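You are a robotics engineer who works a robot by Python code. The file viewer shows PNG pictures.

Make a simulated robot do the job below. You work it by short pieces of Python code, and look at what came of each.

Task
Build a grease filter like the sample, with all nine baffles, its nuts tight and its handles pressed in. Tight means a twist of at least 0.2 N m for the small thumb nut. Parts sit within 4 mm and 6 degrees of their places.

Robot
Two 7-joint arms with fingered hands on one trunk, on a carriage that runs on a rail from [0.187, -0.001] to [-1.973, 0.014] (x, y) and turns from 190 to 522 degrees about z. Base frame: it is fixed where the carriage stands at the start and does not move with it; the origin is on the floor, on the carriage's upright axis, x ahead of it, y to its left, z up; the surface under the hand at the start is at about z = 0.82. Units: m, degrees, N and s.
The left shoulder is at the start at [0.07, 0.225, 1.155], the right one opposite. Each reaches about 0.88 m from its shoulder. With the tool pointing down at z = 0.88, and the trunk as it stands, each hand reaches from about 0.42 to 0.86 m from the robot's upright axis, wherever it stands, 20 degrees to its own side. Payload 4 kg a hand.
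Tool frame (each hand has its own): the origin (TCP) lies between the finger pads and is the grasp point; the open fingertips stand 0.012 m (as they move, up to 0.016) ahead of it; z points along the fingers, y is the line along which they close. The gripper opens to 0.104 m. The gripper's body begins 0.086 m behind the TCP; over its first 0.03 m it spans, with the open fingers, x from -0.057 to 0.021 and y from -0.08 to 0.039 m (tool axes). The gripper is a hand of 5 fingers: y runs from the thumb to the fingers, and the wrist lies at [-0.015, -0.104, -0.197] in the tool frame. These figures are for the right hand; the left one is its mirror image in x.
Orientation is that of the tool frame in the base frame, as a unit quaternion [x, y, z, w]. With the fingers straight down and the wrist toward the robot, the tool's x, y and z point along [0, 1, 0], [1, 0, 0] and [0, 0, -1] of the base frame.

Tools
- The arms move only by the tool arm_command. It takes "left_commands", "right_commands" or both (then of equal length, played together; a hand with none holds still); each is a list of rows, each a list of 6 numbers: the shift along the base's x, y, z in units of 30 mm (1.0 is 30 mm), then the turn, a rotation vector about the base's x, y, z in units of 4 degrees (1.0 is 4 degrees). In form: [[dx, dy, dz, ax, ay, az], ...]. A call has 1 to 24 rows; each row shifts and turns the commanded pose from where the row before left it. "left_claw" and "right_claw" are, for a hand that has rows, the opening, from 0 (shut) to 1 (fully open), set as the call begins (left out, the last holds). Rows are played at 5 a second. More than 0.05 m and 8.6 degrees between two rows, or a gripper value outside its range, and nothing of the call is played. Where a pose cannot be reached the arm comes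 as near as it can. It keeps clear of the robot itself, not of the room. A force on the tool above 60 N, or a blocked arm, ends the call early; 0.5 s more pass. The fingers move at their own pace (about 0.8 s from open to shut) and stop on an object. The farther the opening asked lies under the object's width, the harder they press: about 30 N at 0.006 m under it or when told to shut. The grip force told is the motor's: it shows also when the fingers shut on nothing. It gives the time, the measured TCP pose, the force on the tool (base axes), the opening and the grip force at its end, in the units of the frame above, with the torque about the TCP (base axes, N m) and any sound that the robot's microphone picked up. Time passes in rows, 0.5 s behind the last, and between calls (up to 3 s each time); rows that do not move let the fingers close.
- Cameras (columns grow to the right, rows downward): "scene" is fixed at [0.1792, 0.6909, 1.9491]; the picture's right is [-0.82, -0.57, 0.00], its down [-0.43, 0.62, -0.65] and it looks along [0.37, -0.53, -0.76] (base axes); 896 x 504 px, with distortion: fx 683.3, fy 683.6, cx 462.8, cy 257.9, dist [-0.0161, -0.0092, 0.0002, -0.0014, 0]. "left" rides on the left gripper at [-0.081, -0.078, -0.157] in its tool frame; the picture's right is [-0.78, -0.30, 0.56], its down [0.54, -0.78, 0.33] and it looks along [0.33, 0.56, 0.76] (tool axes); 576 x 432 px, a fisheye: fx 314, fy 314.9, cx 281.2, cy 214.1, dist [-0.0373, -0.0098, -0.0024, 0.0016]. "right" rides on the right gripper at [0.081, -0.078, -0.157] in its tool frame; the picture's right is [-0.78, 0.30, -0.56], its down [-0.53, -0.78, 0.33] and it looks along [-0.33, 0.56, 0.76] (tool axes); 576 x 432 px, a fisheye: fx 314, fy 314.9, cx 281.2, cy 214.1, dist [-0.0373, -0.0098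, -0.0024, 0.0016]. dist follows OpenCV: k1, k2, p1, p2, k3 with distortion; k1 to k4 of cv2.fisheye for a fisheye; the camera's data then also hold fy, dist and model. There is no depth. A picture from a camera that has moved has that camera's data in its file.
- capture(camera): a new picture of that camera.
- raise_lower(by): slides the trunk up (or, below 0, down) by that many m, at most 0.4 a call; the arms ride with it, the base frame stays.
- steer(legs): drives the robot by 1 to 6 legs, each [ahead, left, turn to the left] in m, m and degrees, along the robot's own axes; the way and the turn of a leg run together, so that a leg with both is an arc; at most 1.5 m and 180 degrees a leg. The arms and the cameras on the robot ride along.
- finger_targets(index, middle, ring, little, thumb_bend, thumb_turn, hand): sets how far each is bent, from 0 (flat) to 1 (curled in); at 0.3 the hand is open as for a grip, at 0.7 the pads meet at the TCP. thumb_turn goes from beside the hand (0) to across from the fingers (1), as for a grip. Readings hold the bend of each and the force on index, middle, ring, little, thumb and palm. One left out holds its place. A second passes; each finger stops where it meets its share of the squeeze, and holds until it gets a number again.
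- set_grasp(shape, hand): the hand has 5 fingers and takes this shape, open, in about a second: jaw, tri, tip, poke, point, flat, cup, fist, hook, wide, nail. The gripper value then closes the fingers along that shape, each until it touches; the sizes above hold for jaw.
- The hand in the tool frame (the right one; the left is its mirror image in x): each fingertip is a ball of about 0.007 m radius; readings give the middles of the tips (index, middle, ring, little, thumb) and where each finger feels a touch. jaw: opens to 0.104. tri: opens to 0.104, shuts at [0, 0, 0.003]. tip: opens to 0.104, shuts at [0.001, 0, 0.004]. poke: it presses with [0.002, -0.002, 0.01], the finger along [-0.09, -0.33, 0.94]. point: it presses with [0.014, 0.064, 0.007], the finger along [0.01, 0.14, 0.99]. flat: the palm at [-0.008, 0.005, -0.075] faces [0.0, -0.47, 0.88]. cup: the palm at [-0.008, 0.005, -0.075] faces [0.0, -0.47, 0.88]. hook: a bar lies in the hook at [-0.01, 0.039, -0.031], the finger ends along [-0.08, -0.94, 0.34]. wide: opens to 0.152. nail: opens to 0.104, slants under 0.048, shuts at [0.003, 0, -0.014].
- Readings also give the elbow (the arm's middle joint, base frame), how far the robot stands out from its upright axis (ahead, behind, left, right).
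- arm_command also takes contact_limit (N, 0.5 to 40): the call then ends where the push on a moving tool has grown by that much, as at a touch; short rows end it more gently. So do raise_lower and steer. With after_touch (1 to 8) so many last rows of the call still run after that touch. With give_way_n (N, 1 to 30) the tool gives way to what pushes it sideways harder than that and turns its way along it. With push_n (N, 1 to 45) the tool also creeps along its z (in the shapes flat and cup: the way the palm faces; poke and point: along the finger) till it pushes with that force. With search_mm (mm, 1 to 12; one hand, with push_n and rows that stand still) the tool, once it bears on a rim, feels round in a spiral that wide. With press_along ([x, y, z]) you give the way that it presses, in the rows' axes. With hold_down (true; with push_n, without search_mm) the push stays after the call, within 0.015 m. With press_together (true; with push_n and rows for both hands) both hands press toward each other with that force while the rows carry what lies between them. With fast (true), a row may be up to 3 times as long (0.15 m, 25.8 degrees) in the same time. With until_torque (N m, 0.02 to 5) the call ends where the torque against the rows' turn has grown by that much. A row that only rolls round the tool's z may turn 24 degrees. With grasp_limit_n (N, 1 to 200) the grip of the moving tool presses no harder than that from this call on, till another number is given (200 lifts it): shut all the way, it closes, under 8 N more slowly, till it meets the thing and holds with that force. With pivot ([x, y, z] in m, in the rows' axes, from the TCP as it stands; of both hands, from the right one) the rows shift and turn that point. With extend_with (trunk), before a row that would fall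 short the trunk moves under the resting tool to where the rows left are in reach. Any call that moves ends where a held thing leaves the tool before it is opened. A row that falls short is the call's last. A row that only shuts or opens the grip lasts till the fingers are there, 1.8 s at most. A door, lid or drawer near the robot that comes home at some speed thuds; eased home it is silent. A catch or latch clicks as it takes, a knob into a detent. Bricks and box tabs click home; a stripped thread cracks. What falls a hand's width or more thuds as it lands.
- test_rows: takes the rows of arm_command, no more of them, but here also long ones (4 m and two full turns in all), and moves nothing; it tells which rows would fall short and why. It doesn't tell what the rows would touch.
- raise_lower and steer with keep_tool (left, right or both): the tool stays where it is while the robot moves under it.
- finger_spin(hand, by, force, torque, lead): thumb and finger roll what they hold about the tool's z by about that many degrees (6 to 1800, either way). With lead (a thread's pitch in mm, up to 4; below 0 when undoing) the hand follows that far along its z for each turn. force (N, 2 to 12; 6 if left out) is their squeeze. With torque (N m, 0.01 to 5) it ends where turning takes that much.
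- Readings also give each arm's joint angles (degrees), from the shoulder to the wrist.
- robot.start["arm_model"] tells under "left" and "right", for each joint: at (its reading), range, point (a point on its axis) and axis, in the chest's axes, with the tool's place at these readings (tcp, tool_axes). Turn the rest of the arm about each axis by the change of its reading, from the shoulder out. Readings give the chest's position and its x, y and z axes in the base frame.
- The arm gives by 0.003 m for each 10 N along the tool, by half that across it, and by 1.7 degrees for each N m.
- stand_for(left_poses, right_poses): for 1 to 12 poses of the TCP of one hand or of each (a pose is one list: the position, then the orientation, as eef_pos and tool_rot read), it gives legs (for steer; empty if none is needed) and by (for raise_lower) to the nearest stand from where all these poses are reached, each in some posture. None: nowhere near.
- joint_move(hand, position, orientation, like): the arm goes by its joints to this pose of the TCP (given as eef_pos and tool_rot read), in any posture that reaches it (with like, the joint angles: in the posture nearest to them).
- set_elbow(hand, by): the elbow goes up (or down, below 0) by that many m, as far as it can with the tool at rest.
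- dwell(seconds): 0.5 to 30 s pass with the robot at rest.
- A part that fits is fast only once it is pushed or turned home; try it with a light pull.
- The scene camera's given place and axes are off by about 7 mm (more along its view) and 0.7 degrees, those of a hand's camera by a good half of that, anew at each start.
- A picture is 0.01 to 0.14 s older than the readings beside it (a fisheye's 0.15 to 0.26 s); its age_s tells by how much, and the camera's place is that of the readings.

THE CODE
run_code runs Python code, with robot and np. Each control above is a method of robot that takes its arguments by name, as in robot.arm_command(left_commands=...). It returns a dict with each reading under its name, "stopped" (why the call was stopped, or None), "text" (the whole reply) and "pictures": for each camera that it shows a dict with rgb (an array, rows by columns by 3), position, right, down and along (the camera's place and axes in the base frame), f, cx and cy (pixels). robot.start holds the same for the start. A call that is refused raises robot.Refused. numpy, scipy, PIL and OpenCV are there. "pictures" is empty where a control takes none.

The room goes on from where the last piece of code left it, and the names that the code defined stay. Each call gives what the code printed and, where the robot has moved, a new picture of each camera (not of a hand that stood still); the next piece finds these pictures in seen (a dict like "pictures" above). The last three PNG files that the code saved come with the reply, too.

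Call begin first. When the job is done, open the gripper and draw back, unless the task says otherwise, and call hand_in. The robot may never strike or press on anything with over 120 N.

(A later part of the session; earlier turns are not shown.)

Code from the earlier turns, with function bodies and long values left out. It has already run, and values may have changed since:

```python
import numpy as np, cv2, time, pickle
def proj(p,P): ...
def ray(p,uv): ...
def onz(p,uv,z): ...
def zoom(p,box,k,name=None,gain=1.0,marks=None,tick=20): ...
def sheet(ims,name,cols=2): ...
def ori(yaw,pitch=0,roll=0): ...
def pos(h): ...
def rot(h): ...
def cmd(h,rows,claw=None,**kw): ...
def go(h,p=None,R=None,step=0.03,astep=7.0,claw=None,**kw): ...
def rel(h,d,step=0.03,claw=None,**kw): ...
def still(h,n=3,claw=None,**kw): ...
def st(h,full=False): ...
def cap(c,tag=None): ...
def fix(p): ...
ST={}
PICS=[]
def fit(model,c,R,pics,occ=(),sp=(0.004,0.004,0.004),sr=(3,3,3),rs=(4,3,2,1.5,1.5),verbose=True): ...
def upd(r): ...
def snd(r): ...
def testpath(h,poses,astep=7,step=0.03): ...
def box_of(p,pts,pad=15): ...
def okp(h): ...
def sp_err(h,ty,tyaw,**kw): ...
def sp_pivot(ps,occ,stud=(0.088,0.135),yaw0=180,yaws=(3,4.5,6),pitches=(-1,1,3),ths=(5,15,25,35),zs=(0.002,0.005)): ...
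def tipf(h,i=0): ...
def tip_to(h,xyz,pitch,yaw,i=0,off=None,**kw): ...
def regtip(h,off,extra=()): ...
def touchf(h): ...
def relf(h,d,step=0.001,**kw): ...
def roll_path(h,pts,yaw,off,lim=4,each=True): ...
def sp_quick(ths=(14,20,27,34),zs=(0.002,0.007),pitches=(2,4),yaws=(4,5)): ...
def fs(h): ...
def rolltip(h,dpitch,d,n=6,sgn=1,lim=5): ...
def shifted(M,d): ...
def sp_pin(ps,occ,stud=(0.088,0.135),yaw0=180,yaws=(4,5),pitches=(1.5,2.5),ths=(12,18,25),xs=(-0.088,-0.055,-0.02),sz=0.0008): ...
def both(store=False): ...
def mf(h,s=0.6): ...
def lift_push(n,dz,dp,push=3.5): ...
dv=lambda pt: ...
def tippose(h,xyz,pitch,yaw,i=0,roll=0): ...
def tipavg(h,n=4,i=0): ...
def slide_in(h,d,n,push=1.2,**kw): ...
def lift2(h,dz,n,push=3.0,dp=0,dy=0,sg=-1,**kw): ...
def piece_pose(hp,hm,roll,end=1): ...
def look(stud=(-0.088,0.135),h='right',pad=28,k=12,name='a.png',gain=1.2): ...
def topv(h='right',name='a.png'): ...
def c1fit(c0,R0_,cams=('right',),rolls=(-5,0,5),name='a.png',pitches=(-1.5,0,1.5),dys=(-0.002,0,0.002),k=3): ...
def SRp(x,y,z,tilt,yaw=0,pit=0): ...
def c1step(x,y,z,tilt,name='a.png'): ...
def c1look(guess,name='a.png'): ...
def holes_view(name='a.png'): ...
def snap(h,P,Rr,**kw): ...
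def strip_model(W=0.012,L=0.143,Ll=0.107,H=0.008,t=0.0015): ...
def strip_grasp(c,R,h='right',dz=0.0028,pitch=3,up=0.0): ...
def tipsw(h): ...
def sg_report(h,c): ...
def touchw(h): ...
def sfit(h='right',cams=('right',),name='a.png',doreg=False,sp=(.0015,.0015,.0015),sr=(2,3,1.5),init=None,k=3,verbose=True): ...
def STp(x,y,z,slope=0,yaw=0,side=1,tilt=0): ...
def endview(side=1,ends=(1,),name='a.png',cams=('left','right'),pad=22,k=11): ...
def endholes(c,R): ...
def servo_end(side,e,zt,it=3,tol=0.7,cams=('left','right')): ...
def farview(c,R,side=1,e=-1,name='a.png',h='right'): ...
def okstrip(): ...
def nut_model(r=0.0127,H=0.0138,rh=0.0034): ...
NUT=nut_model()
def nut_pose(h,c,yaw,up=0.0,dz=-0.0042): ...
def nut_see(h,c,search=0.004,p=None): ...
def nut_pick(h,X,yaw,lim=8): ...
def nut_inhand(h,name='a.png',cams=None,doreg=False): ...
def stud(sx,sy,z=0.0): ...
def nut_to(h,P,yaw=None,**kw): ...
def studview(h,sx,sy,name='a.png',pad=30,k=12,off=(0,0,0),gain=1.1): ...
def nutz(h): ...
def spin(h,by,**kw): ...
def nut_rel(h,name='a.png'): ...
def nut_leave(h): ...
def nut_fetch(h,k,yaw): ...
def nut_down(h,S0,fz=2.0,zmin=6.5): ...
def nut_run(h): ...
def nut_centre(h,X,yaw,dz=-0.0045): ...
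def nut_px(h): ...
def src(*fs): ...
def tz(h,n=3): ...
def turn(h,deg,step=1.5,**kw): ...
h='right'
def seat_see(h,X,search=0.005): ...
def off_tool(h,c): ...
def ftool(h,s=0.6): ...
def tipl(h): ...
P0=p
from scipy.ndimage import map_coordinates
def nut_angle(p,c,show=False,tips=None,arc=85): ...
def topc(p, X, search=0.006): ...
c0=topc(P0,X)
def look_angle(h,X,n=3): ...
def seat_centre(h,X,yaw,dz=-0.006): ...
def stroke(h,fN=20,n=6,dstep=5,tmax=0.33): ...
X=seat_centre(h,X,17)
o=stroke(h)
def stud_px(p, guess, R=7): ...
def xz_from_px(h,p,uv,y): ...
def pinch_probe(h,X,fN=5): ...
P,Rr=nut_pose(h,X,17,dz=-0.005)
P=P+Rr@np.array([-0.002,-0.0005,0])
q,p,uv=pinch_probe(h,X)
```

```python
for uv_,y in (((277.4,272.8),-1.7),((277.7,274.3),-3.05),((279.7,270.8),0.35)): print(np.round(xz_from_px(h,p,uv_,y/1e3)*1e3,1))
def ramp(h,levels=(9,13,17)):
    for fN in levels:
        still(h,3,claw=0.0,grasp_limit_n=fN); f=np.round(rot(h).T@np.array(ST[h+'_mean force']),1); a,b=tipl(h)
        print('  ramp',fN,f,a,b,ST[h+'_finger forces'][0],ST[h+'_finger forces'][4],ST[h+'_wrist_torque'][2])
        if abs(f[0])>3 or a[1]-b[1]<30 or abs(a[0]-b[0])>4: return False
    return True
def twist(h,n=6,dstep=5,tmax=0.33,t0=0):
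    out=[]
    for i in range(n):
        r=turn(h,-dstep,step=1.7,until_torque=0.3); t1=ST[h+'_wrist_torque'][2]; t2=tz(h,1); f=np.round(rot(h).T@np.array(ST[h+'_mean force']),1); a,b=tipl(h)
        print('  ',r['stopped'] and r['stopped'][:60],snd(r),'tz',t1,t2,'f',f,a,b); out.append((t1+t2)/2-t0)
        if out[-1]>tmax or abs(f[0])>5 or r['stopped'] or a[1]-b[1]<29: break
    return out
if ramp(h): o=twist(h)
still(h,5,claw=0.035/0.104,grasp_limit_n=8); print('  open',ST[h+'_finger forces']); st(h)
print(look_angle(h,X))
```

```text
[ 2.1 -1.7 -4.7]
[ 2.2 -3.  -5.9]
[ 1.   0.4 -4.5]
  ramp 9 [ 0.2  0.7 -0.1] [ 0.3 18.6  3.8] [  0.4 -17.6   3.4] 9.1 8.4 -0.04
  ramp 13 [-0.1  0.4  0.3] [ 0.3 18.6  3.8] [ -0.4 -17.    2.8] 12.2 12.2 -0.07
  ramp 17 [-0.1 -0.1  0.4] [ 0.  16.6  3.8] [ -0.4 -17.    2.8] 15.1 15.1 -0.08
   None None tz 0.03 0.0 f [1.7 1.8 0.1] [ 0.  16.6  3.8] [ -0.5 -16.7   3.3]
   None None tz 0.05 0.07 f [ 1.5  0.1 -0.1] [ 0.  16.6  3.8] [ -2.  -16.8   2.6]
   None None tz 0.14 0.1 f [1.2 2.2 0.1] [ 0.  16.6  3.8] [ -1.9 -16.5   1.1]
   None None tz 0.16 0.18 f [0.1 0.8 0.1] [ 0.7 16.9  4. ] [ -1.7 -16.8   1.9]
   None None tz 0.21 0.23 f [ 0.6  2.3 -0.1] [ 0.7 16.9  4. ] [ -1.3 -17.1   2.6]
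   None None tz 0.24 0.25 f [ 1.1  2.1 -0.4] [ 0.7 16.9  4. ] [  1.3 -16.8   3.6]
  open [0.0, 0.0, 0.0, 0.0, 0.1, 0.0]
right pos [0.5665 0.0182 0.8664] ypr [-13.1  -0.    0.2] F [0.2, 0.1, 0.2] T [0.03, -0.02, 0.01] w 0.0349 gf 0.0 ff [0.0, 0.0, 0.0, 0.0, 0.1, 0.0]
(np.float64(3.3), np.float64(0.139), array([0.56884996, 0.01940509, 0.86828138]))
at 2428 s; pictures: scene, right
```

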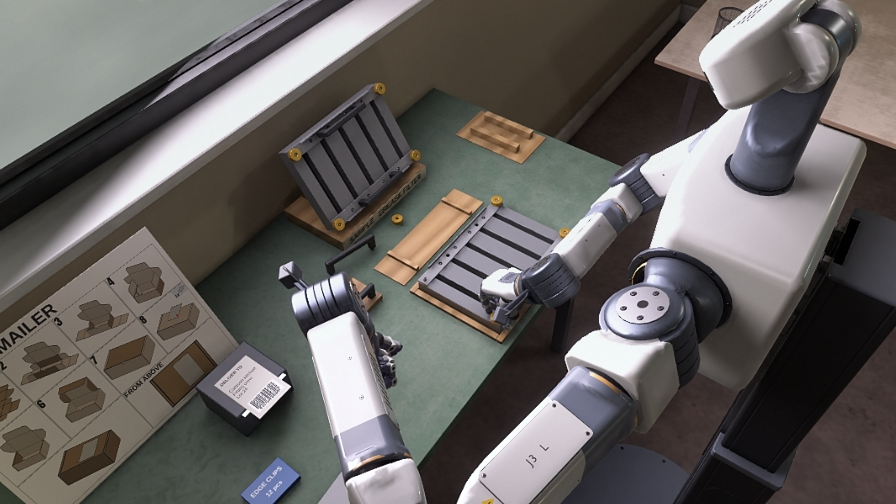

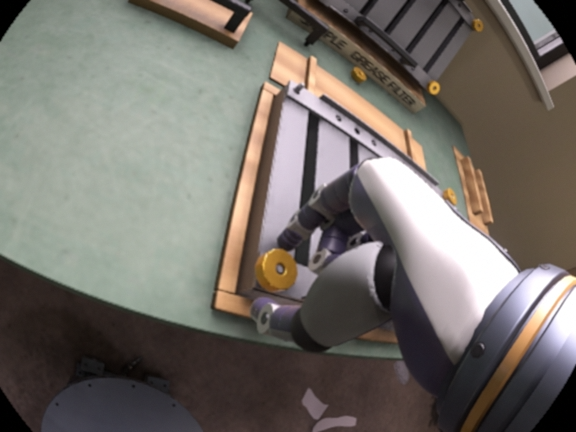

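```python
def centre_pinch(h,X,xt=1.3,zt=-4.0):
    sx=1 if h=='right' else -1
    for i in range(4):
        q,p,uv=pinch_probe(h,X); e=q*1e3-np.array([sx*xt,0,zt])
        if abs(e[0])<0.8 and abs(e[1])<1.8 and abs(e[2])<1.8: return True
        still(h,5,claw=0.034/0.104,grasp_limit_n=5)
        e=np.clip(e,-4,4)*np.array([0.85,0.7,0.6]); rel(h,rot(h)@e*1e-3,step=0.001,contact_limit=2); still(h,2)
    return False
def tighten(h,X,yaw,n=9,levels=(9,13,17,19),tmax=0.32,down=True):
    if down:
        r=go(h,*nut_pose(h,X,yaw,up=0.013),step=0.006,astep=5,contact_limit=2); still(h,2)
        c,s,p,occ=seat_see(h,X); X=np.array([c[0],c[1],X[2]])
        P,Rr=nut_pose(h,X,yaw,dz=-0.0045); P=P+Rr@np.array([-0.0012,0,0])
        r=go(h,P,Rr,step=0.0015,contact_limit=1.5); still(h,2)
    a0=look_angle(h,X,2); t0=tz(h); print('angle',a0[:2],'zero',t0)
    o=[]
    if centre_pinch(h,X) and ramp(h,levels): o=twist(h,n=n,tmax=tmax)
    still(h,5,claw=0.035/0.104,grasp_limit_n=8); print('  open',ST[h+'_finger forces']); st(h)
    a1=look_angle(h,X,2); print('angle',a1[:2],'torques',np.round(o,2))
    return X,o
rel(h,[0,0,0.014],step=0.004,contact_limit=2)
X,o=tighten(h,X,40)
```

```text
angle (np.float64(3.6), np.float64(0.128)) zero -0.007
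  probe px [279.4 272.4] nut [ 0.6 -0.7  0.4] tips [ 0.8 17.6  3.3] [  0.3 -19.    2.7] f [ 0.2  0.2 -0.2] touch [[0.9, 12.0, 4.0], [0.4, -13.6, 3.5]]
  probe px [276.5 270.6] nut [ 4.8 -1.6 -5.9] tips [-0.2 12.6  4. ] [  1.  -15.8   2.1] f [-1.9  2.3 -5. ] touch [[0.9, 12.6, 3.9], [0.7, -13.2, 3.0]]
  probe px [283.3 271.6] nut [-3.3  0.1 -0.2] tips [ 0.1 17.2  5.7] [ -0.2 -16.9   2.3] f [-0.4  1.1 -0.3] touch [[-0.3, 13.0, 4.8], [0.2, -10.6, 3.2]]
  probe px [275.2 272. ] nut [ 4.  -3.  -3.7] tips [ 1.1 12.1  5.6] [  1.1 -18.1   3.2] f [-2.3  3.2 -6.3] touch [[1.2, 10.4, 5.5], [0.3, -13.0, 2.9]]
  open [0.1, 0.0, 0.1, 0.1, 0.0, 0.0]
right pos [0.5655 0.0161 0.8649] ypr [39.8  0.1 -0.5] F [0.2, -0.3, 0.0] T [-0.03, -0.01, 0.03] w 0.0332 gf 0.1 ff [0.1, 0.0, 0.1, 0.1, 0.0, 0.0]
angle (np.float64(29.5), np.float64(0.15)) torques []
at 2477 s; pictures: scene, right
```

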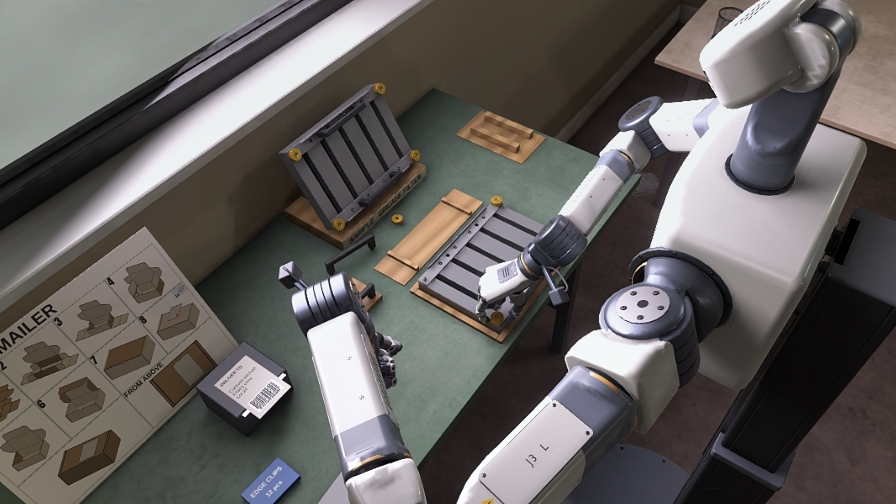

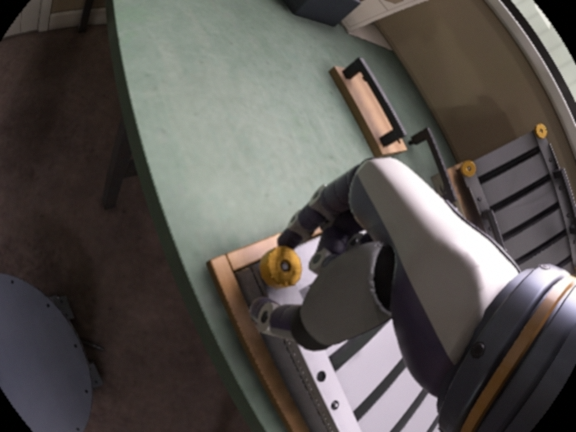

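```python
rel(h,[0,0,0.02],step=0.004,contact_limit=2); still(h,2)
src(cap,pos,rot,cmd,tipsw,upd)
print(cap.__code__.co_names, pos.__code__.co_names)
for i in range(5):
    rel(h,[0,0,0.002],step=0.002); still(h,2); P1,R1=pos(h),rot(h); p=cap(h)
    print(np.round(rot(h).T@(np.array(p['position'])-pos(h))*1e3,1),np.round(rot(h).T@np.array(p['along']),4),np.round((pos(h)-P1)*1e3,1))
```

```text
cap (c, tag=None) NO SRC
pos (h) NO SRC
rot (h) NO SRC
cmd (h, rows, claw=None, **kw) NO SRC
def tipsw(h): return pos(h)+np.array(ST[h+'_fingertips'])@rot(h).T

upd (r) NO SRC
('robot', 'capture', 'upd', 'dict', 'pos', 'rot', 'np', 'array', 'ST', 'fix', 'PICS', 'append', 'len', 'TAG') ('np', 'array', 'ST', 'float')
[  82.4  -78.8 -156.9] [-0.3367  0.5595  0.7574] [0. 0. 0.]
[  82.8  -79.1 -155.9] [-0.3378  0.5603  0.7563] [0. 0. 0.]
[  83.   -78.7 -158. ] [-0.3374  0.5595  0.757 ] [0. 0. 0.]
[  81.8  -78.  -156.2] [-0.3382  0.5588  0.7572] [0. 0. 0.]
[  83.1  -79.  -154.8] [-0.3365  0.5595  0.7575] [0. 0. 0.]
at 2486 s; pictures: scene, right
```

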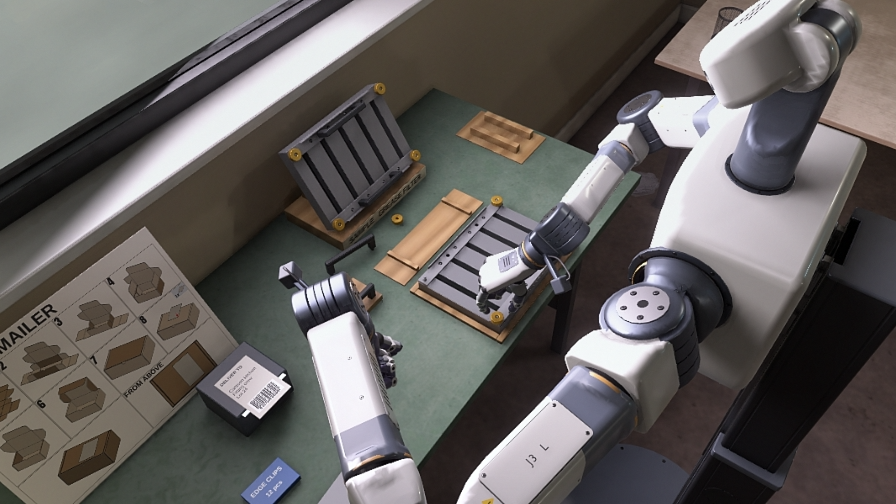

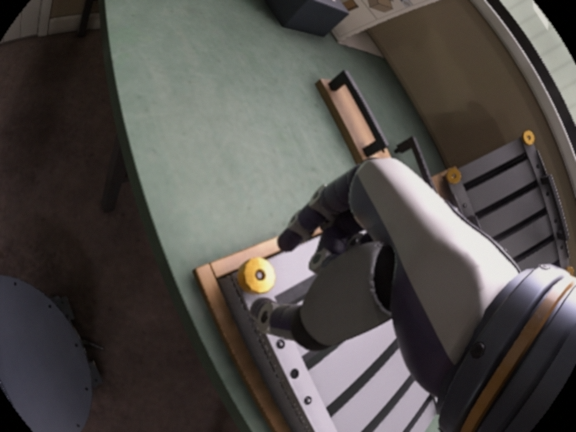

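```python
print([k for k in p.keys()], len(PICS))
from scipy.spatial.transform import Rotation as Rot
EXT={}
for hh in ('left','right'):
    O=[];M=[]
    for q in PICS[-400:]:
        if q.get('cam')!=hh: continue
        kp=[k for k in q if 'tcp' in k.lower() or k in('hp','hR','P','R')]
        if not O and not M: print(hh,kp)
        break
```

```text
['position', 'right', 'down', 'along', 'f', 'cx', 'cy', 'fy', 'dist', 'model', 'age_s', 'rgb', 'cam', 'tp', 'tR', 'tips', 'raw', 'id'] 659
left []
right []
at 2486 s; pictures: none, as the robot has not moved
```

```python
def camR(q): return np.array([q['right'],q['down'],q['along']]).T
for hh in ('left','right'):
    Q=[q for q in PICS[-500:] if q.get('cam')==hh and 'tp' in q]
    O=np.array([q['tR'].T@(np.array(q['position'])-q['tp']) for q in Q]); M=Rot.from_matrix([q['tR'].T@camR(q) for q in Q])
    EXT[hh]=(np.median(O,0),M.mean().as_matrix()); print(hh,len(Q),np.round(EXT[hh][0]*1e3,2),np.round(O.std(0)*1e3,2),np.round(np.degrees((M*M.mean().inv()).magnitude()).mean(),3))
def tool_of(p):
    o,M=EXT[p['cam']]; Rt=camR(p)@M.T; return np.array(p['position'])-Rt@o,Rt
def xz_from_px(h,p,uv,y):
    P,Rt=tool_of(p); o=EXT[h][0]; q=onz(p,uv,P[2]); d=Rt.T@(q-np.array(p['position']))
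    return o+d*(y-o[1])/d[1]
for uv_,y in (((277.4,272.8),-1.7),((277.7,274.3),-3.05),((280.9,269.9),0.5),((279.7,270.8),0.35),((279.4,272.4),-0.7),((276.5,270.6),-1.6),((283.3,271.6),0.1),((275.2,272.),-3)): print(uv_,np.round(xz_from_px(h,p,uv_,y/1e3)*1e3,1))
# consistency of the nut's place over the last pictures
for q in PICS[-40:]:
    if q['cam']=='right':
        uv=stud_px(q,proj(q,X)); P,Rt=tool_of(q)
        if uv is not None: print(q['id'],np.round(P*1e3,1),np.round((q['tp']-P)*1e3,1),np.round(onz(q,uv,X[2])*1e3,1))
```

```text
left 127 [ -84.81  -77.25 -152.16] [0.96 0.79 0.87] 0.114
right 343 [  82.19  -78.26 -156.55] [0.96 0.98 0.89] 0.137
(277.4, 272.8) [-975.1   -1.7  995. ]
(277.7, 274.3) [-1053.    -3.  1073.]
(280.9, 269.9) [-7.847e+02  5.000e-01  7.752e+02]
(279.7, 270.8) [-8.428e+02  4.000e-01  8.425e+02]
(279.4, 272.4) [-9.197e+02 -7.000e-01  9.231e+02]
(276.5, 270.6) [-867.    -1.6  888.5]
(283.3, 271.6) [-8.178e+02  1.000e-01  7.933e+02]
(275.2, 272.0) [-957.6   -3.   993. ]
619 [570.6  19.1 866.1] [-0.2  0.7  0.7] [577.8  12.9 868.3]
620 [570.6  18.7 866.7] [-0.3 -0.3  0.6] [568.1  28.  868.3]
631 [569.4  20.8 891.6] [-0.2  1.8  0.6] [577.6  18.2 868.3]
632 [569.4  20.7 891.6] [-0.2  1.9  0.6] [577.7  18.  868.3]
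at 2486 s; pictures: none, as the robot has not moved
```

```python
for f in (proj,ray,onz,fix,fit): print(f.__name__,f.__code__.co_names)
users=[k for k,v in globals().items() if callable(v) and hasattr(v,'__code__') and 'camR' in v.__code__.co_names]; print(users)
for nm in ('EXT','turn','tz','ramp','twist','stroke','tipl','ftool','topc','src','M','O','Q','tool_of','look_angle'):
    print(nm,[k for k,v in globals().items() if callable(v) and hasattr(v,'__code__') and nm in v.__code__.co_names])
```

```text
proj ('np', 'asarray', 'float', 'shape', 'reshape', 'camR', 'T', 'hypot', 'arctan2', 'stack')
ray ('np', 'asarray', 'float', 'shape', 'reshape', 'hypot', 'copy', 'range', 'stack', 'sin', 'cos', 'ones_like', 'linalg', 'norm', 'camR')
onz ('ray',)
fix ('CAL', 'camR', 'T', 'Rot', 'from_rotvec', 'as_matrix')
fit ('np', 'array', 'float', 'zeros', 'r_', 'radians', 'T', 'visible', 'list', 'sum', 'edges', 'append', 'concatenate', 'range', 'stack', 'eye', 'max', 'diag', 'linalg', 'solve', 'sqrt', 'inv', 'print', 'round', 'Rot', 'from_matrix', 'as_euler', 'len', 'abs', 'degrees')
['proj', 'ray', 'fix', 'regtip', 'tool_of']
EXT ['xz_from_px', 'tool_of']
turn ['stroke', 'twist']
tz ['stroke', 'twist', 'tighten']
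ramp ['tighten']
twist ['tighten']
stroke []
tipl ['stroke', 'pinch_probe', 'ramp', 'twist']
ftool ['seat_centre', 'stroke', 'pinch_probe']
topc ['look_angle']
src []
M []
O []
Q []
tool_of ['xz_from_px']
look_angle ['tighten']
at 2486 s; pictures: none, as the robot has not moved
```

```python
def camR(q): return np.array([q['right'],q['down'],q['along']],float)
def tool_of(p):
    o,M=EXT[p['cam']]; Rt=camR(p).T@M.T; return np.array(p['position'])-Rt@o,Rt
for uv_,y in (((277.4,272.8),-1.7),((277.7,274.3),-3.05),((280.9,269.9),0.5),((279.7,270.8),0.35),((279.4,272.4),-0.7),((276.5,270.6),-1.6),((283.3,271.6),0.1),((275.2,272.),-3)): print(uv_,np.round(xz_from_px(h,p,uv_,y/1e3)*1e3,1))
for q in PICS[-50:]:
    if q['cam']=='right':
        uv=stud_px(q,proj(q,X)); P,Rt=tool_of(q)
        if uv is not None: print(q['id'],np.round(P*1e3,1),np.round((q['tp']-P)*1e3,1),np.round(onz(q,uv,X[2])*1e3,1),np.round(uv,1))
```

```text
(277.4, 272.8) [ 1.9 -1.7 -2. ]
(277.7, 274.3) [ 2.  -3.  -3.2]
(280.9, 269.9) [ 1.1  0.5 -3.4]
(279.7, 270.8) [ 0.8  0.4 -1.8]
(279.4, 272.4) [ 0.7 -0.7 -1.8]
(276.5, 270.6) [ 3.9 -1.6 -3.7]
(283.3, 271.6) [-0.6  0.1 -3.9]
(275.2, 272.0) [ 4.6 -3.  -4. ]
609 [567.1  21.1 866.3] [ 1.4  0.7 -0.5] [566.5  19.7 868.3] [280.8 274.3]
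610 [566.3  20.9 866.2] [-0.1 -0.3  1.4] [565.7  19.7 868.3] [280.7 274.1]
611 [566.3  20.9 866.2] [-0.1 -0.3  1.4] [565.8  19.7 868.3] [280.8 274.1]
612 [563.2  28.2 867.1] [ 1.2 -0.5 -0.5] [561.3  16.2 868.3] [290.6 288.2]
613 [563.9  26.1 867.7] [0.4 0.4 1.3] [568.6  20.4 868.3] [289.3 274.1]
614 [567.4  21.1 880.8] [-0.4 -1.1 -0. ] [569.1  21.  868.3] [269.7 274.7]
615 [570.8  20.9 867.1] [ 0.7  1.2 -0.8] [569.1  19.3 868.3] [279.9 275.8]
616 [569.9  20.5 867. ] [0.5 0.6 0.7] [568.6  19.3 868.3] [280.8 274.9]
617 [571.1  21.1 867. ] [-0.9  0.9  0.3] [569.   19.8 868.3] [279.3 275.8]
618 [569.8  19.6 866.7] [0.7 0.7 0.1] [567.7  20.2 868.3] [277.8 273.2]
619 [570.6  19.1 866.1] [-0.2  0.7  0.7] [568.5  20.9 868.3] [277.4 272.8]
620 [570.6  18.7 866.7] [-0.3 -0.3  0.6] [568.6  20.3 868.3] [277.6 274.1]
621 [567.3  18.8 865.9] [ 1.   1.1 -0.9] [567.4  19.4 868.3] [280.6 270.8]
622 [567.   19.9 867.2] [ 0.7 -1.3  0.3] [567.4  20.6 868.3] [279.6 270.8]
623 [567.4  21.  866.6] [ 1.5  0.1 -0.1] [567.2  21.2 868.3] [280.1 272. ]
624 [569.   21.1 867.2] [-0.2  0.5 -0.6] [569.1  20.3 868.3] [280.9 273. ]
625 [580.   22.7 866.5] [1.  1.4 0.8] [566.3  19.  868.3] [275. 293.]
626 [568.2  21.8 908.7] [-0.  -0.7  0.3] [569.2  21.3 868.3] [248.8 282.5]
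627 [568.2  21.9 908.8] [-0.  -0.8  0.2] [569.3  21.3 868.3] [248.9 282.6]
628 [568.2  21.9 908.8] [-0.  -0.8  0.2] [569.3  21.3 868.3] [248.9 282.6]
629 [568.2  21.9 908.7] [-0.  -0.8  0.3] [569.2  21.3 868.3] [248.9 282.5]
630 [568.2  21.9 908.8] [-0.  -0.8  0.2] [569.3  21.3 868.3] [248.9 282.6]
631 [569.4  20.8 891.6] [-0.2  1.8  0.6] [568.   19.7 868.3] [260.1 281.4]
632 [569.4  20.7 891.6] [-0.2  1.9  0.6] [567.9  19.6 868.3] [260.  281.4]
633 [571.5  20.  890.5] [ 0.4 -0.7  1.3] [568.3  21.5 868.3] [255.9 278.6]
634 [571.3  20.1 890.5] [ 0.6 -0.8  1.3] [568.4  21.5 868.3] [256.3 278.6]
635 [568.4  20.3 878.6] [0.8 0.8 0.9] [567.6  20.8 868.3] [268.8 275.7]
636 [567.1  21.6 864.2] [1.4 0.1 0.8] [567.2  21.1 868.3] [283.2 271.6]
637 [567.7  21.8 893.8] [-1.5 -1.3 -1.3] [568.9  20.3 868.3] [260.5 279.7]
638 [567.7  21.8 893.7] [-1.5 -1.3 -1.3] [568.9  20.3 868.3] [260.6 279.7]
639 [567.7  21.8 893.7] [-1.5 -1.3 -1.3] [568.9  20.3 868.3] [260.5 279.6]
640 [565.9  19.  866.1] [ 0.9 -1.  -1. ] [567.4  19.7 868.3] [281.4 269.3]
641 [568.   18.7 867.4] [-0.8  0.3 -1.4] [569.7  19.  868.3] [280.9 269.9]
642 [566.9  18.4 865.8] [-0.4 -0.2  0.6] [568.5  19.8 868.3] [279.5 268.5]
643 [566.9  18.4 865.8] [-0.3 -0.3  0.6] [568.5  19.8 868.3] [279.5 268.5]
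644 [566.9  18.3 865.8] [-0.3 -0.2  0.6] [568.5  19.8 868.3] [279.4 268.5]
645 [565.7  19.8 879.1] [ 0.6 -0.3  1.4] [566.4  19.7 868.3] [270.4 275.4]
646 [567.5  19.1 867.1] [0.9 0.  0.8] [567.1  19.2 868.3] [279.4 272.1]
647 [567.5  19.  867.1] [1.  0.1 0.8] [567.   19.1 868.3] [279.3 272.4]
648 [567.6  19.1 867. ] [ 1.  -0.   0.9] [567.1  19.2 868.3] [279.4 272.4]
649 [571.   18.2 866.6] [-1.5 -0.5  0.6] [568.6  20.  868.3] [276.5 270.6]
650 [565.3  19.3 866. ] [ 1.2  1.7 -0.4] [566.9  18.8 868.3] [283.3 271.6]
651 [571.8  18.5 867.7] [ 0.6  0.3 -1. ] [569.   19.8 868.3] [275.2 272. ]
652 [565.1  17.3 864.4] [ 0.4 -1.2  0.5] [568.   19.5 868.3] [284.6 266.2]
653 [565.1  17.3 864.4] [ 0.4 -1.2  0.5] [568.   19.6 868.3] [284.5 266.1]
654 [565.8  18.8 886.6] [ 0.6  0.  -0.3] [568.5  20.5 868.3] [265.3 273.7]
655 [564.4  19.1 888.2] [0.8 0.1 0.5] [567.4  20.  868.3] [264.8 275.1]
656 [564.8  19.7 890.9] [ 0.8 -0.4 -1.5] [568.1  20.5 868.3] [263.2 275.7]
657 [565.5  17.5 892.5] [-0.5  0.4  0.3] [568.7  19.9 868.3] [260.8 273.9]
658 [564.   17.5 893.6] [ 1.2 -0.3  1.8] [566.4  19.8 868.3] [259.3 274.9]
at 2486 s; pictures: none, as the robot has not moved
```

```python
def centre_pinch(h,X,xt=1.4,zt=-2.3):
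    sx=1 if h=='right' else -1
    for i in range(4):
        q,p,uv=pinch_probe(h,X); e=q*1e3-np.array([sx*xt,0,zt])
        if abs(e[0])<0.9 and abs(e[1])<2.2 and abs(e[2])<2.0: return True
        still(h,5,claw=0.034/0.104,grasp_limit_n=5)
        e=np.clip(e,-3,3)*np.array([0.55,0.5,0.5]); rel(h,rot(h)@e*1e-3,step=0.001,contact_limit=2); still(h,2)
    return False
def seat_place(h,X):
    p=cap(h); uv=stud_px(p,proj(p,topc(p,X))); return onz(p,uv,X[2]),p
def tighten(h,X,yaw,n=9,levels=(9,13,17,19),tmax=0.32,down=True):
    Rr=ori(yaw,0)
    if down:
        r=go(h,X+[0,0,0.012],Rr,step=0.006,astep=5,contact_limit=2); still(h,2)
        X,p=seat_place(h,X); print('nut at',np.round(X*1e3,1))
        r=go(h,X-Rr@np.array([0.0014,0,-0.0018]),Rr,step=0.0015,contact_limit=1.5); still(h,2)
    a0=look_angle(h,X,2); t0=tz(h); print('angle',a0[:2],'zero',t0)
    o=[]
    if centre_pinch(h,X) and ramp(h,levels): o=twist(h,n=n,tmax=tmax)
    still(h,5,claw=0.035/0.104,grasp_limit_n=8); print('  open',ST[h+'_finger forces']); st(h)
    a1=look_angle(h,X,2); print('angle',a1[:2],'torques',np.round(o,2))
    return X,o
X,o=tighten(h,X,25,n=8)
```

```text
nut at [568.   19.2 868.3]
angle (np.float64(30.0), np.float64(0.124)) zero -0.007
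  probe px [273.8 269.3] nut [ 4.9 -0.8 -1.7] tips [ 1.3 12.6  3.8] [ -2.  -14.1   3.7] f [-6.7  0.1 -5.8] touch [[0.9, 10.6, 3.6], [-0.6, -11.7, 3.5]]
  probe px [283.2 269.3] nut [-0.5  1.9 -2.9] tips [ 0.  16.8  3.5] [ -0.2 -13.    2.7] f [-1.9 -1.2 -3.2] touch [[-0.5, 13.5, 3.7], [-0.5, -10.1, 3.7]]
  probe px [281.2 270. ] nut [ 0.9  0.5 -3.4] tips [ 0.9 14.8  3.9] [ -0.2 -13.8   2.8] f [-2.3 -0.7 -6. ] touch [[0.8, 13.2, 3.9], [0.3, -10.5, 3.5]]
  ramp 9 [-3.  -0.5 -7.9] [ 0.6 14.8  3.9] [  0.5 -14.1   1.9] 0.1 0.0 -0.04
  open [0.0, 0.0, 0.0, 0.0, 0.1, 0.1]
right pos [0.5685 0.0187 0.8684] ypr [24.8  0.2 -0.1] F [-0.3, 0.2, 0.1] T [-0.03, 0.01, -0.02] w 0.0381 gf 0.2 ff [0.0, 0.0, 0.0, 0.0, 0.1, 0.1]
angle (np.float64(27.9), np.float64(0.125)) torques []
at 2525 s; pictures: scene, right
```

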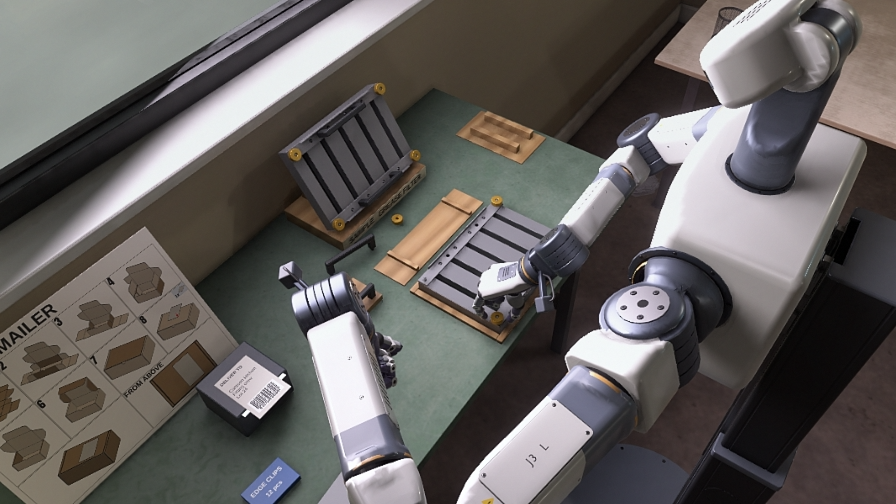

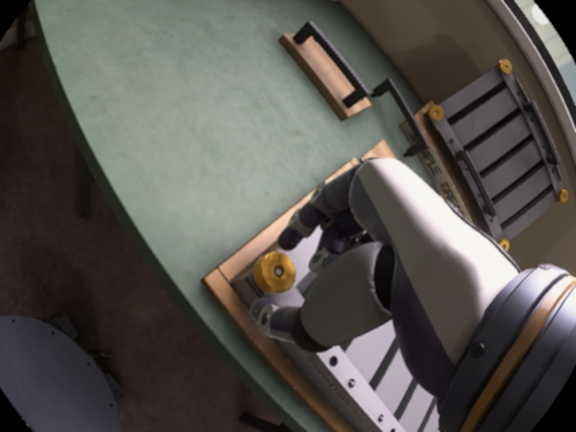

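```python
def pinch_ok(h):
    a,b=tipl(h); ff=ST[h+'_finger forces']; return a[1]-b[1]>33 and min(ff[0],ff[4])>2.5
def centre_pinch(h,X,xt=1.4,zt=-2.3):
    sx=1 if h=='right' else -1
    for i in range(4):
        q,p,uv=pinch_probe(h,X); e=q*1e3-np.array([sx*xt,0,zt]); ok=pinch_ok(h)
        if ok and abs(e[0])<1.0 and abs(e[1])<2.2 and abs(e[2])<2.2: return True
        still(h,5,claw=0.034/0.104,grasp_limit_n=5)
        if not ok:
            p=cap(h); uv=stud_px(p,uv); P,Rt=tool_of(p); q=Rt.T@(onz(p,uv,X[2])-P); e=q*1e3-np.array([sx*xt,0,zt]); print('  sunk; open offset',np.round(e,1))
        e=np.clip(e,-3,3)*np.array([0.55,0.5,0.5]); rel(h,rot(h)@e*1e-3,step=0.001,contact_limit=2); still(h,2)
    return False
rel(h,[0,0,0.013],step=0.004,contact_limit=2)
X,o=tighten(h,X,45,n=10)
```

```text
nut at [567.3  20.3 868.3]
angle (np.float64(1.6), np.float64(0.059)) zero -0.013
  probe px [274.  268.3] nut [3.9 1.  0.4] tips [ 1.  14.9  2.3] [ -2.2 -13.    2. ] f [-3.6 -0.2 -2.3] touch [[1.0, 11.7, 2.5], [-0.7, -11.5, 1.4]]
  sunk; open offset [ 2.7 -0.1  0.6]
  probe px [272.4 272.2] nut [ 4.2 -2.  -0. ] tips [ 1.1 11.   3.4] [ -0.7 -15.1   2. ] f [-4.1  2.9 -2.2] touch [[1.5, 8.9, 4.9], [0.3, -14.2, 1.9]]
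  sunk; open offset [ 4.1 -3.2  1.2]
  probe px [273.7 271.5] nut [ 5.  -2.5 -2.7] tips [ 0.2 10.7  6. ] [ -1.9 -15.8   1.5] f [-6.9  3.6 -5.1] touch [[0.9, 9.6, 6.4], [-1.0, -12.5, 1.4]]
  sunk; open offset [ 3.4 -2.7  1.2]
  probe px [282.1 270.1] nut [ 1.1  0.  -4.9] tips [ 0.4 15.   3.7] [ -0.6 -14.9   1.4] f [-1.7  2.3 -3. ] touch [[0.1, 14.5, 4.2], [-0.8, -11.3, 2.1]]
  sunk; open offset [-2.2  1.   0.7]
  open [0.0, 0.0, 0.0, 0.0, 0.1, 0.0]
right pos [0.5637 0.0197 0.8642] ypr [45.1 -0.1 -0. ] F [-0.1, 0.4, -0.2] T [-0.03, 0.01, 0.02] w 0.0348 gf 0.1 ff [0.0, 0.0, 0.0, 0.0, 0.1, 0.0]
angle (np.float64(15.4), np.float64(0.138)) torques []
at 2576 s; pictures: scene, right
```

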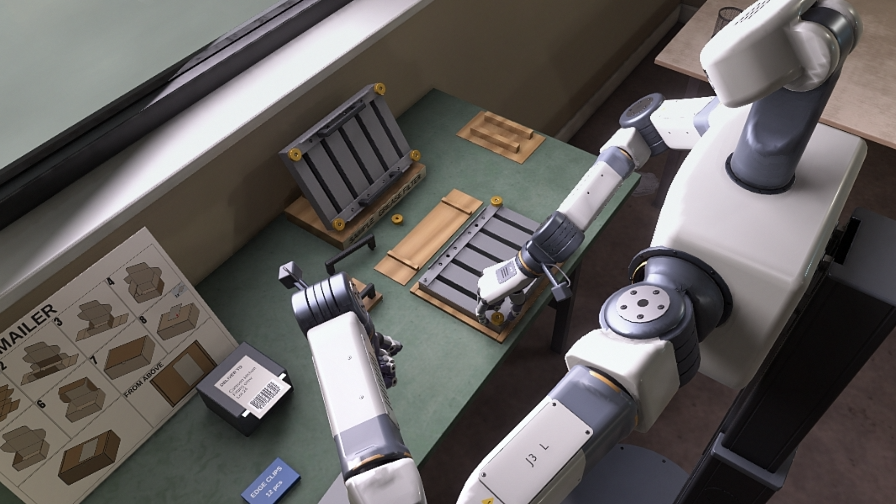

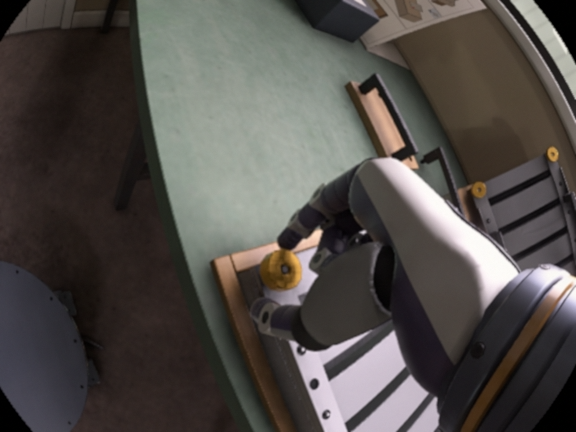

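```python
rel(h,[0,0,0.016],step=0.004,contact_limit=2)
go(h,X+[0,0,0.02],ori(15,0),step=0.006,astep=5); still(h,2); print(look_angle(h,X))
print(testpath('left',[(np.array([0.56,0.20,0.96]),ori(88,-54)),(np.array([0.55,0.12,0.90]),ori(88,-54))])[:300])
go('left',np.array([0.56,0.20,0.96]),ori(88,-54),step=0.02); r=go('left',np.array([0.55,0.12,0.90]),ori(88,-54),step=0.01,contact_limit=3); still('left',2); st('left')
pl=cap('left'); zoom(pl,box_of(pl,[X,X+[0,0,0.03]],pad=45),8,name='a.png',gain=1.2);
```

```text
(np.float64(14.5), np.float64(0.112), array([0.56638592, 0.01996809, 0.86825372]))
every row is in reach
left fingertips at the last pose, as now bent (base frame): [[0.553, 0.119, 0.894], [0.544, 0.16, 0.935], [0.527, 0.166, 0.94], [0.517, 0.169, 0.944], [0.55, 0.116, 0.901]]
left pos [0.5492 0.1219 0.9004] ypr [ 87.8 -54.2   0.1] F [1.1, 0.1, 0.1] T [0.0, -0.02, 0.0] w 0.0001 gf 2.8 ff [0.1, 0.0, 0.0, 0.0, 0.1, 0.1]
at 2597 s; pictures: scene, right, left, a.png
```

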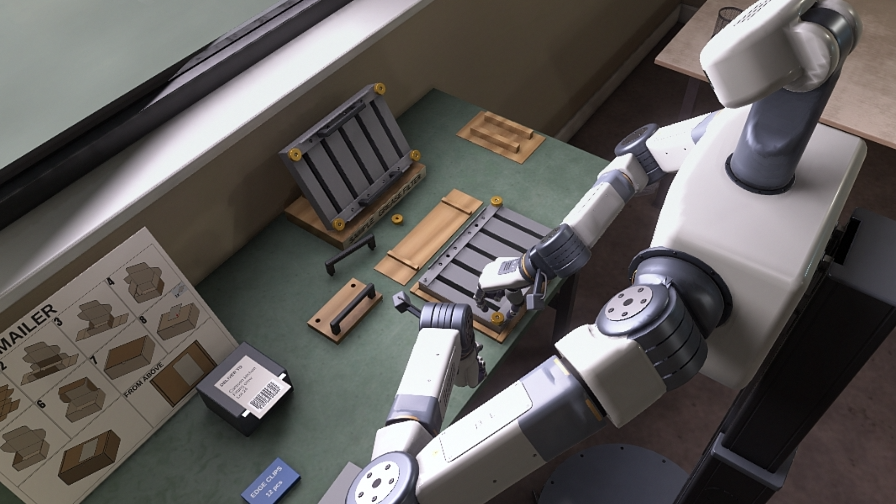

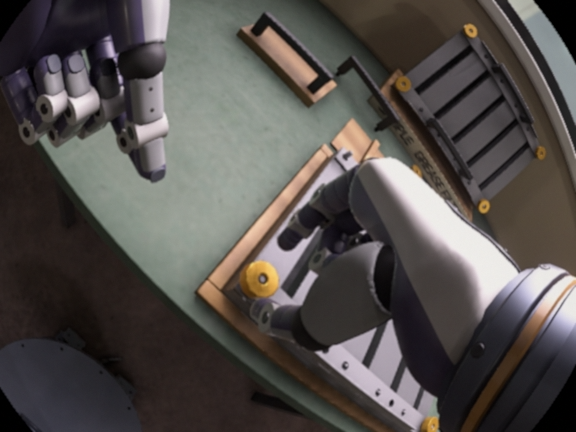

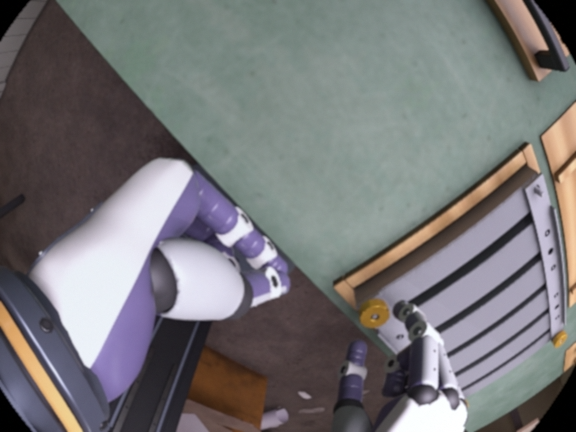

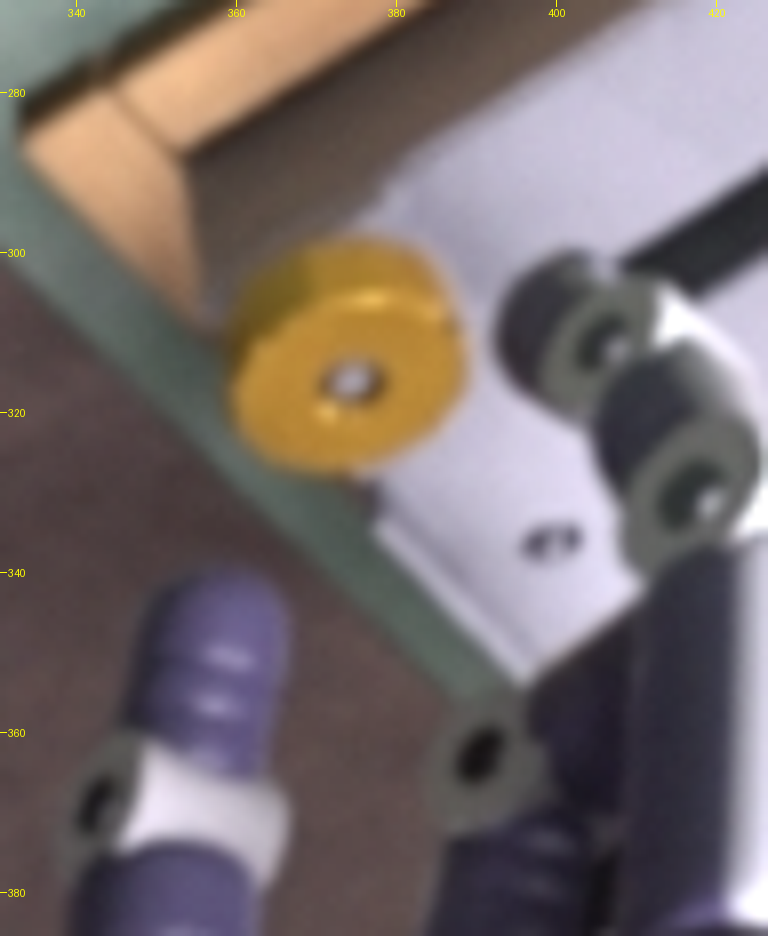

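```python
Rr=ori(30,0)
r=go(h,X+[0,0,0.012],Rr,step=0.006,astep=5,contact_limit=2); still(h,2)
X,p=seat_place(h,X); print('nut at',np.round(X*1e3,1))
r=go(h,X-Rr@np.array([0.0008,0,-0.0022]),Rr,step=0.0015,contact_limit=1.5); still(h,2)
def open_off(h,X):
    p=cap(h); uv=stud_px(p,proj(p,X)); P,Rt=tool_of(p); q=Rt.T@(onz(p,uv,X[2])-P); print('  open: px',np.round(uv,1),'nut',np.round(q*1e3,1)); return q,p
q,p0=open_off(h,X); pl0=cap('left')
q,p1,uv=pinch_probe(h,X); pl1=cap('left'); print(ST[h+'_finger forces'],ST[h+'_bend'])
sheet([zoom(z,box_of(z,[X],pad=38),7,gain=1.2) for z in (p0,p1,pl0,pl1)],'a.png',2)
```

```text
nut at [567.2  20.6 868.3]
  open: px [280.7 270.2] nut [ 0.9  0.5 -2.9]
  probe px [274.5 269.2] nut [ 4.5 -0.5 -1.6] tips [ 1.5 13.8  2.7] [ -1.5 -14.7   2. ] f [-4.9  0.5 -3.7] touch [[1.2, 11.2, 2.9], [0.3, -11.7, 2.2]]
[2.8, 0.0, 0.1, 0.1, 3.2, 0.0] [0.66, 1.0, 1.0, 1.0, 0.64, 1.0]
at 2608 s; pictures: scene, right, a.png
```

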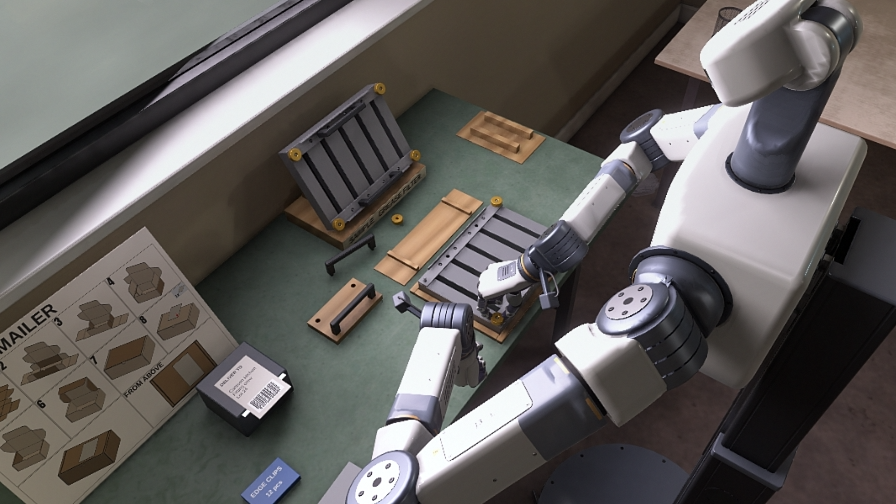

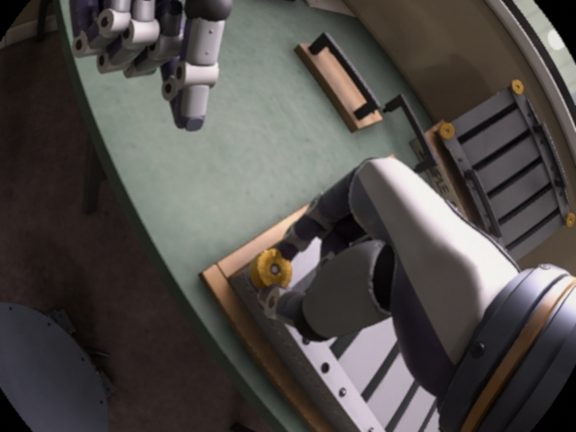

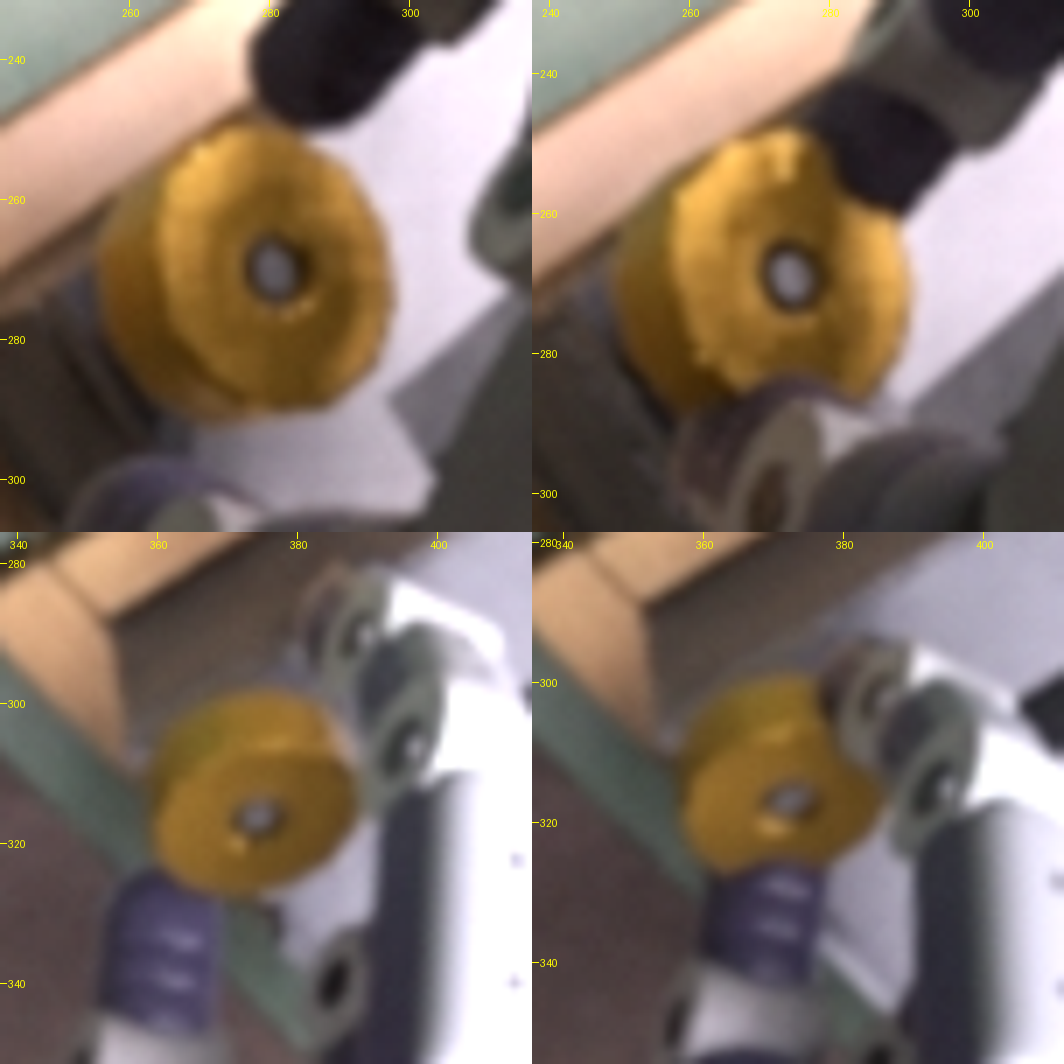

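```python
def rep(h,tag=''):
    f=ftool(h,0.5); a,b=tipl(h); ff=ST[h+'_finger forces']
    print(tag,'w',ST[h+'_gripper_width'],'gf',ST[h+'_finger_force'],'tips',a,b,'ff',ff[0],ff[4],'f',f,'tz',ST[h+'_wrist_torque'][2],'touch',[np.round(np.array(t)*1e3,1).tolist() for t in ST.get(h+'_touch',[]) if t])
still(h,5,claw=0.036/0.104,grasp_limit_n=5); rep(h,'open'); q,p0=open_off(h,X); print(look_angle(h,X,2)[:2])
for w in (0.029,0.0258,0.0226,0.0194,0.016):
    still(h,4,claw=w/0.104,grasp_limit_n=5); rep(h,w)
q,p1=open_off(h,X)
print(ST['text'][-900:])
```

```text
open w 0.0396 gf 0.1 tips [-0.3 26.   3.8] [  0.  -26.4   2.7] ff 0.1 0.0 f [0.2 0.7 0.3] tz 0.03 touch []
  open: px [279.8 268.8] nut [ 2.   0.8 -3.3]
(np.float64(25.0), np.float64(0.113))
0.029 w 0.0307 gf 0.1 tips [-0.2 21.3  4.1] [  0.3 -22.2   3.3] ff 0.0 0.1 f [-0.1  0.2 -0.2] tz 0.0 touch []
0.0258 w 0.0246 gf 0.8 tips [-0.4 19.   3.6] [  0.  -18.7   3.1] ff 1.0 0.8 f [ 0.1 -0.1 -0.7] tz -0.02 touch [[1.1, 12.3, 4.1], [0.2, -12.0, 2.9]]
0.0226 w 0.0215 gf 3.7 tips [-0.8 18.   4.4] [ -0.1 -18.1   2.9] ff 4.2 4.0 f [-0.3 -0.  -0.4] tz -0.04 touch [[0.8, 12.6, 4.3], [0.9, -12.7, 3.5]]
0.0194 w 0.0215 gf 5.1 tips [-0.8 18.   4.4] [ -0.1 -18.1   2.9] ff 4.8 4.4 f [-0.6  0.7 -0.6] tz -0.02 touch [[1.3, 13.1, 3.9], [1.2, -12.0, 3.2]]
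0.016 w 0.0215 gf 4.8 tips [-0.8 18.   4.4] [ -0.1 -18.1   2.9] ff 4.8 4.3 f [-0.7  0.2 -1. ] tz 0.03 touch [[1.5, 13.0, 3.6], [0.9, -12.5, 2.4]]
  open: px [279.3 269.1] nut [ 2.1  0.6 -3.1]
taken
at 2624 s; pictures: scene, right
```

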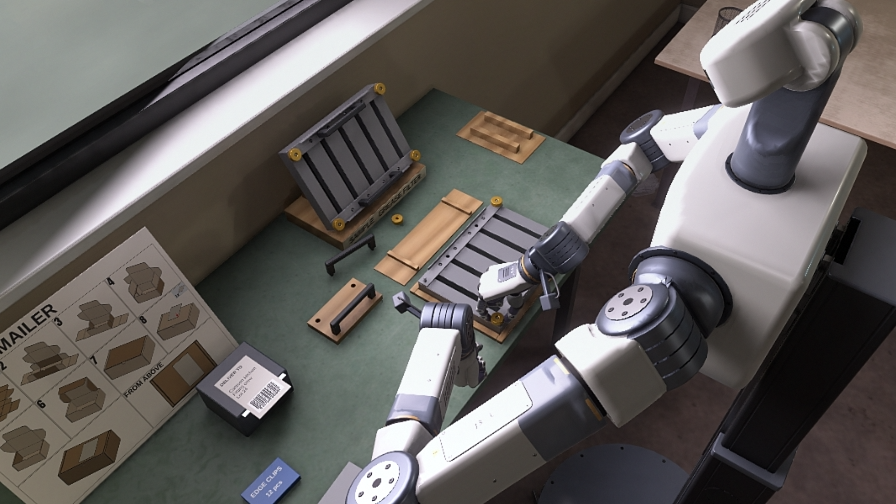

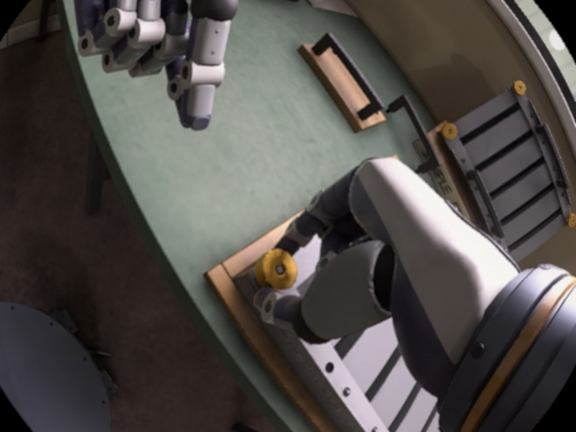

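```python
o=[]
if ramp(h,(8,11,14,17,19)): o=twist(h,n=9,tmax=0.32)
print(np.round(o,2)); rep(h)
still(h,5,claw=0.035/0.104,grasp_limit_n=8); st(h); print(look_angle(h,X,2)[:2])
```

```text
ramp 8 [-2.2  0.3 -1.6] [ 1.  13.1  3.3] [ -0.7 -14.1   1.8] 3.0 5.3 0.02
[]
 w 0.0163 gf 8.3 tips [ 1.  13.1  3.3] [ -2.5 -13.1   1.9] ff 5.6 6.0 f [-6.   0.9 -3.6] tz 0.02 touch [[1.3, 10.9, 2.7], [-1.4, -10.7, 1.5]]
right pos [0.5698 0.0175 0.8673] ypr [29.7  0.2 -0.1] F [0.3, 0.5, 0.0] T [0.0, 0.0, -0.02] w 0.0349 gf 0.0 ff [0.0, 0.0, 0.1, 0.1, 0.0, 0.0]
(np.float64(26.3), np.float64(0.124))
at 2631 s; pictures: scene, right
```

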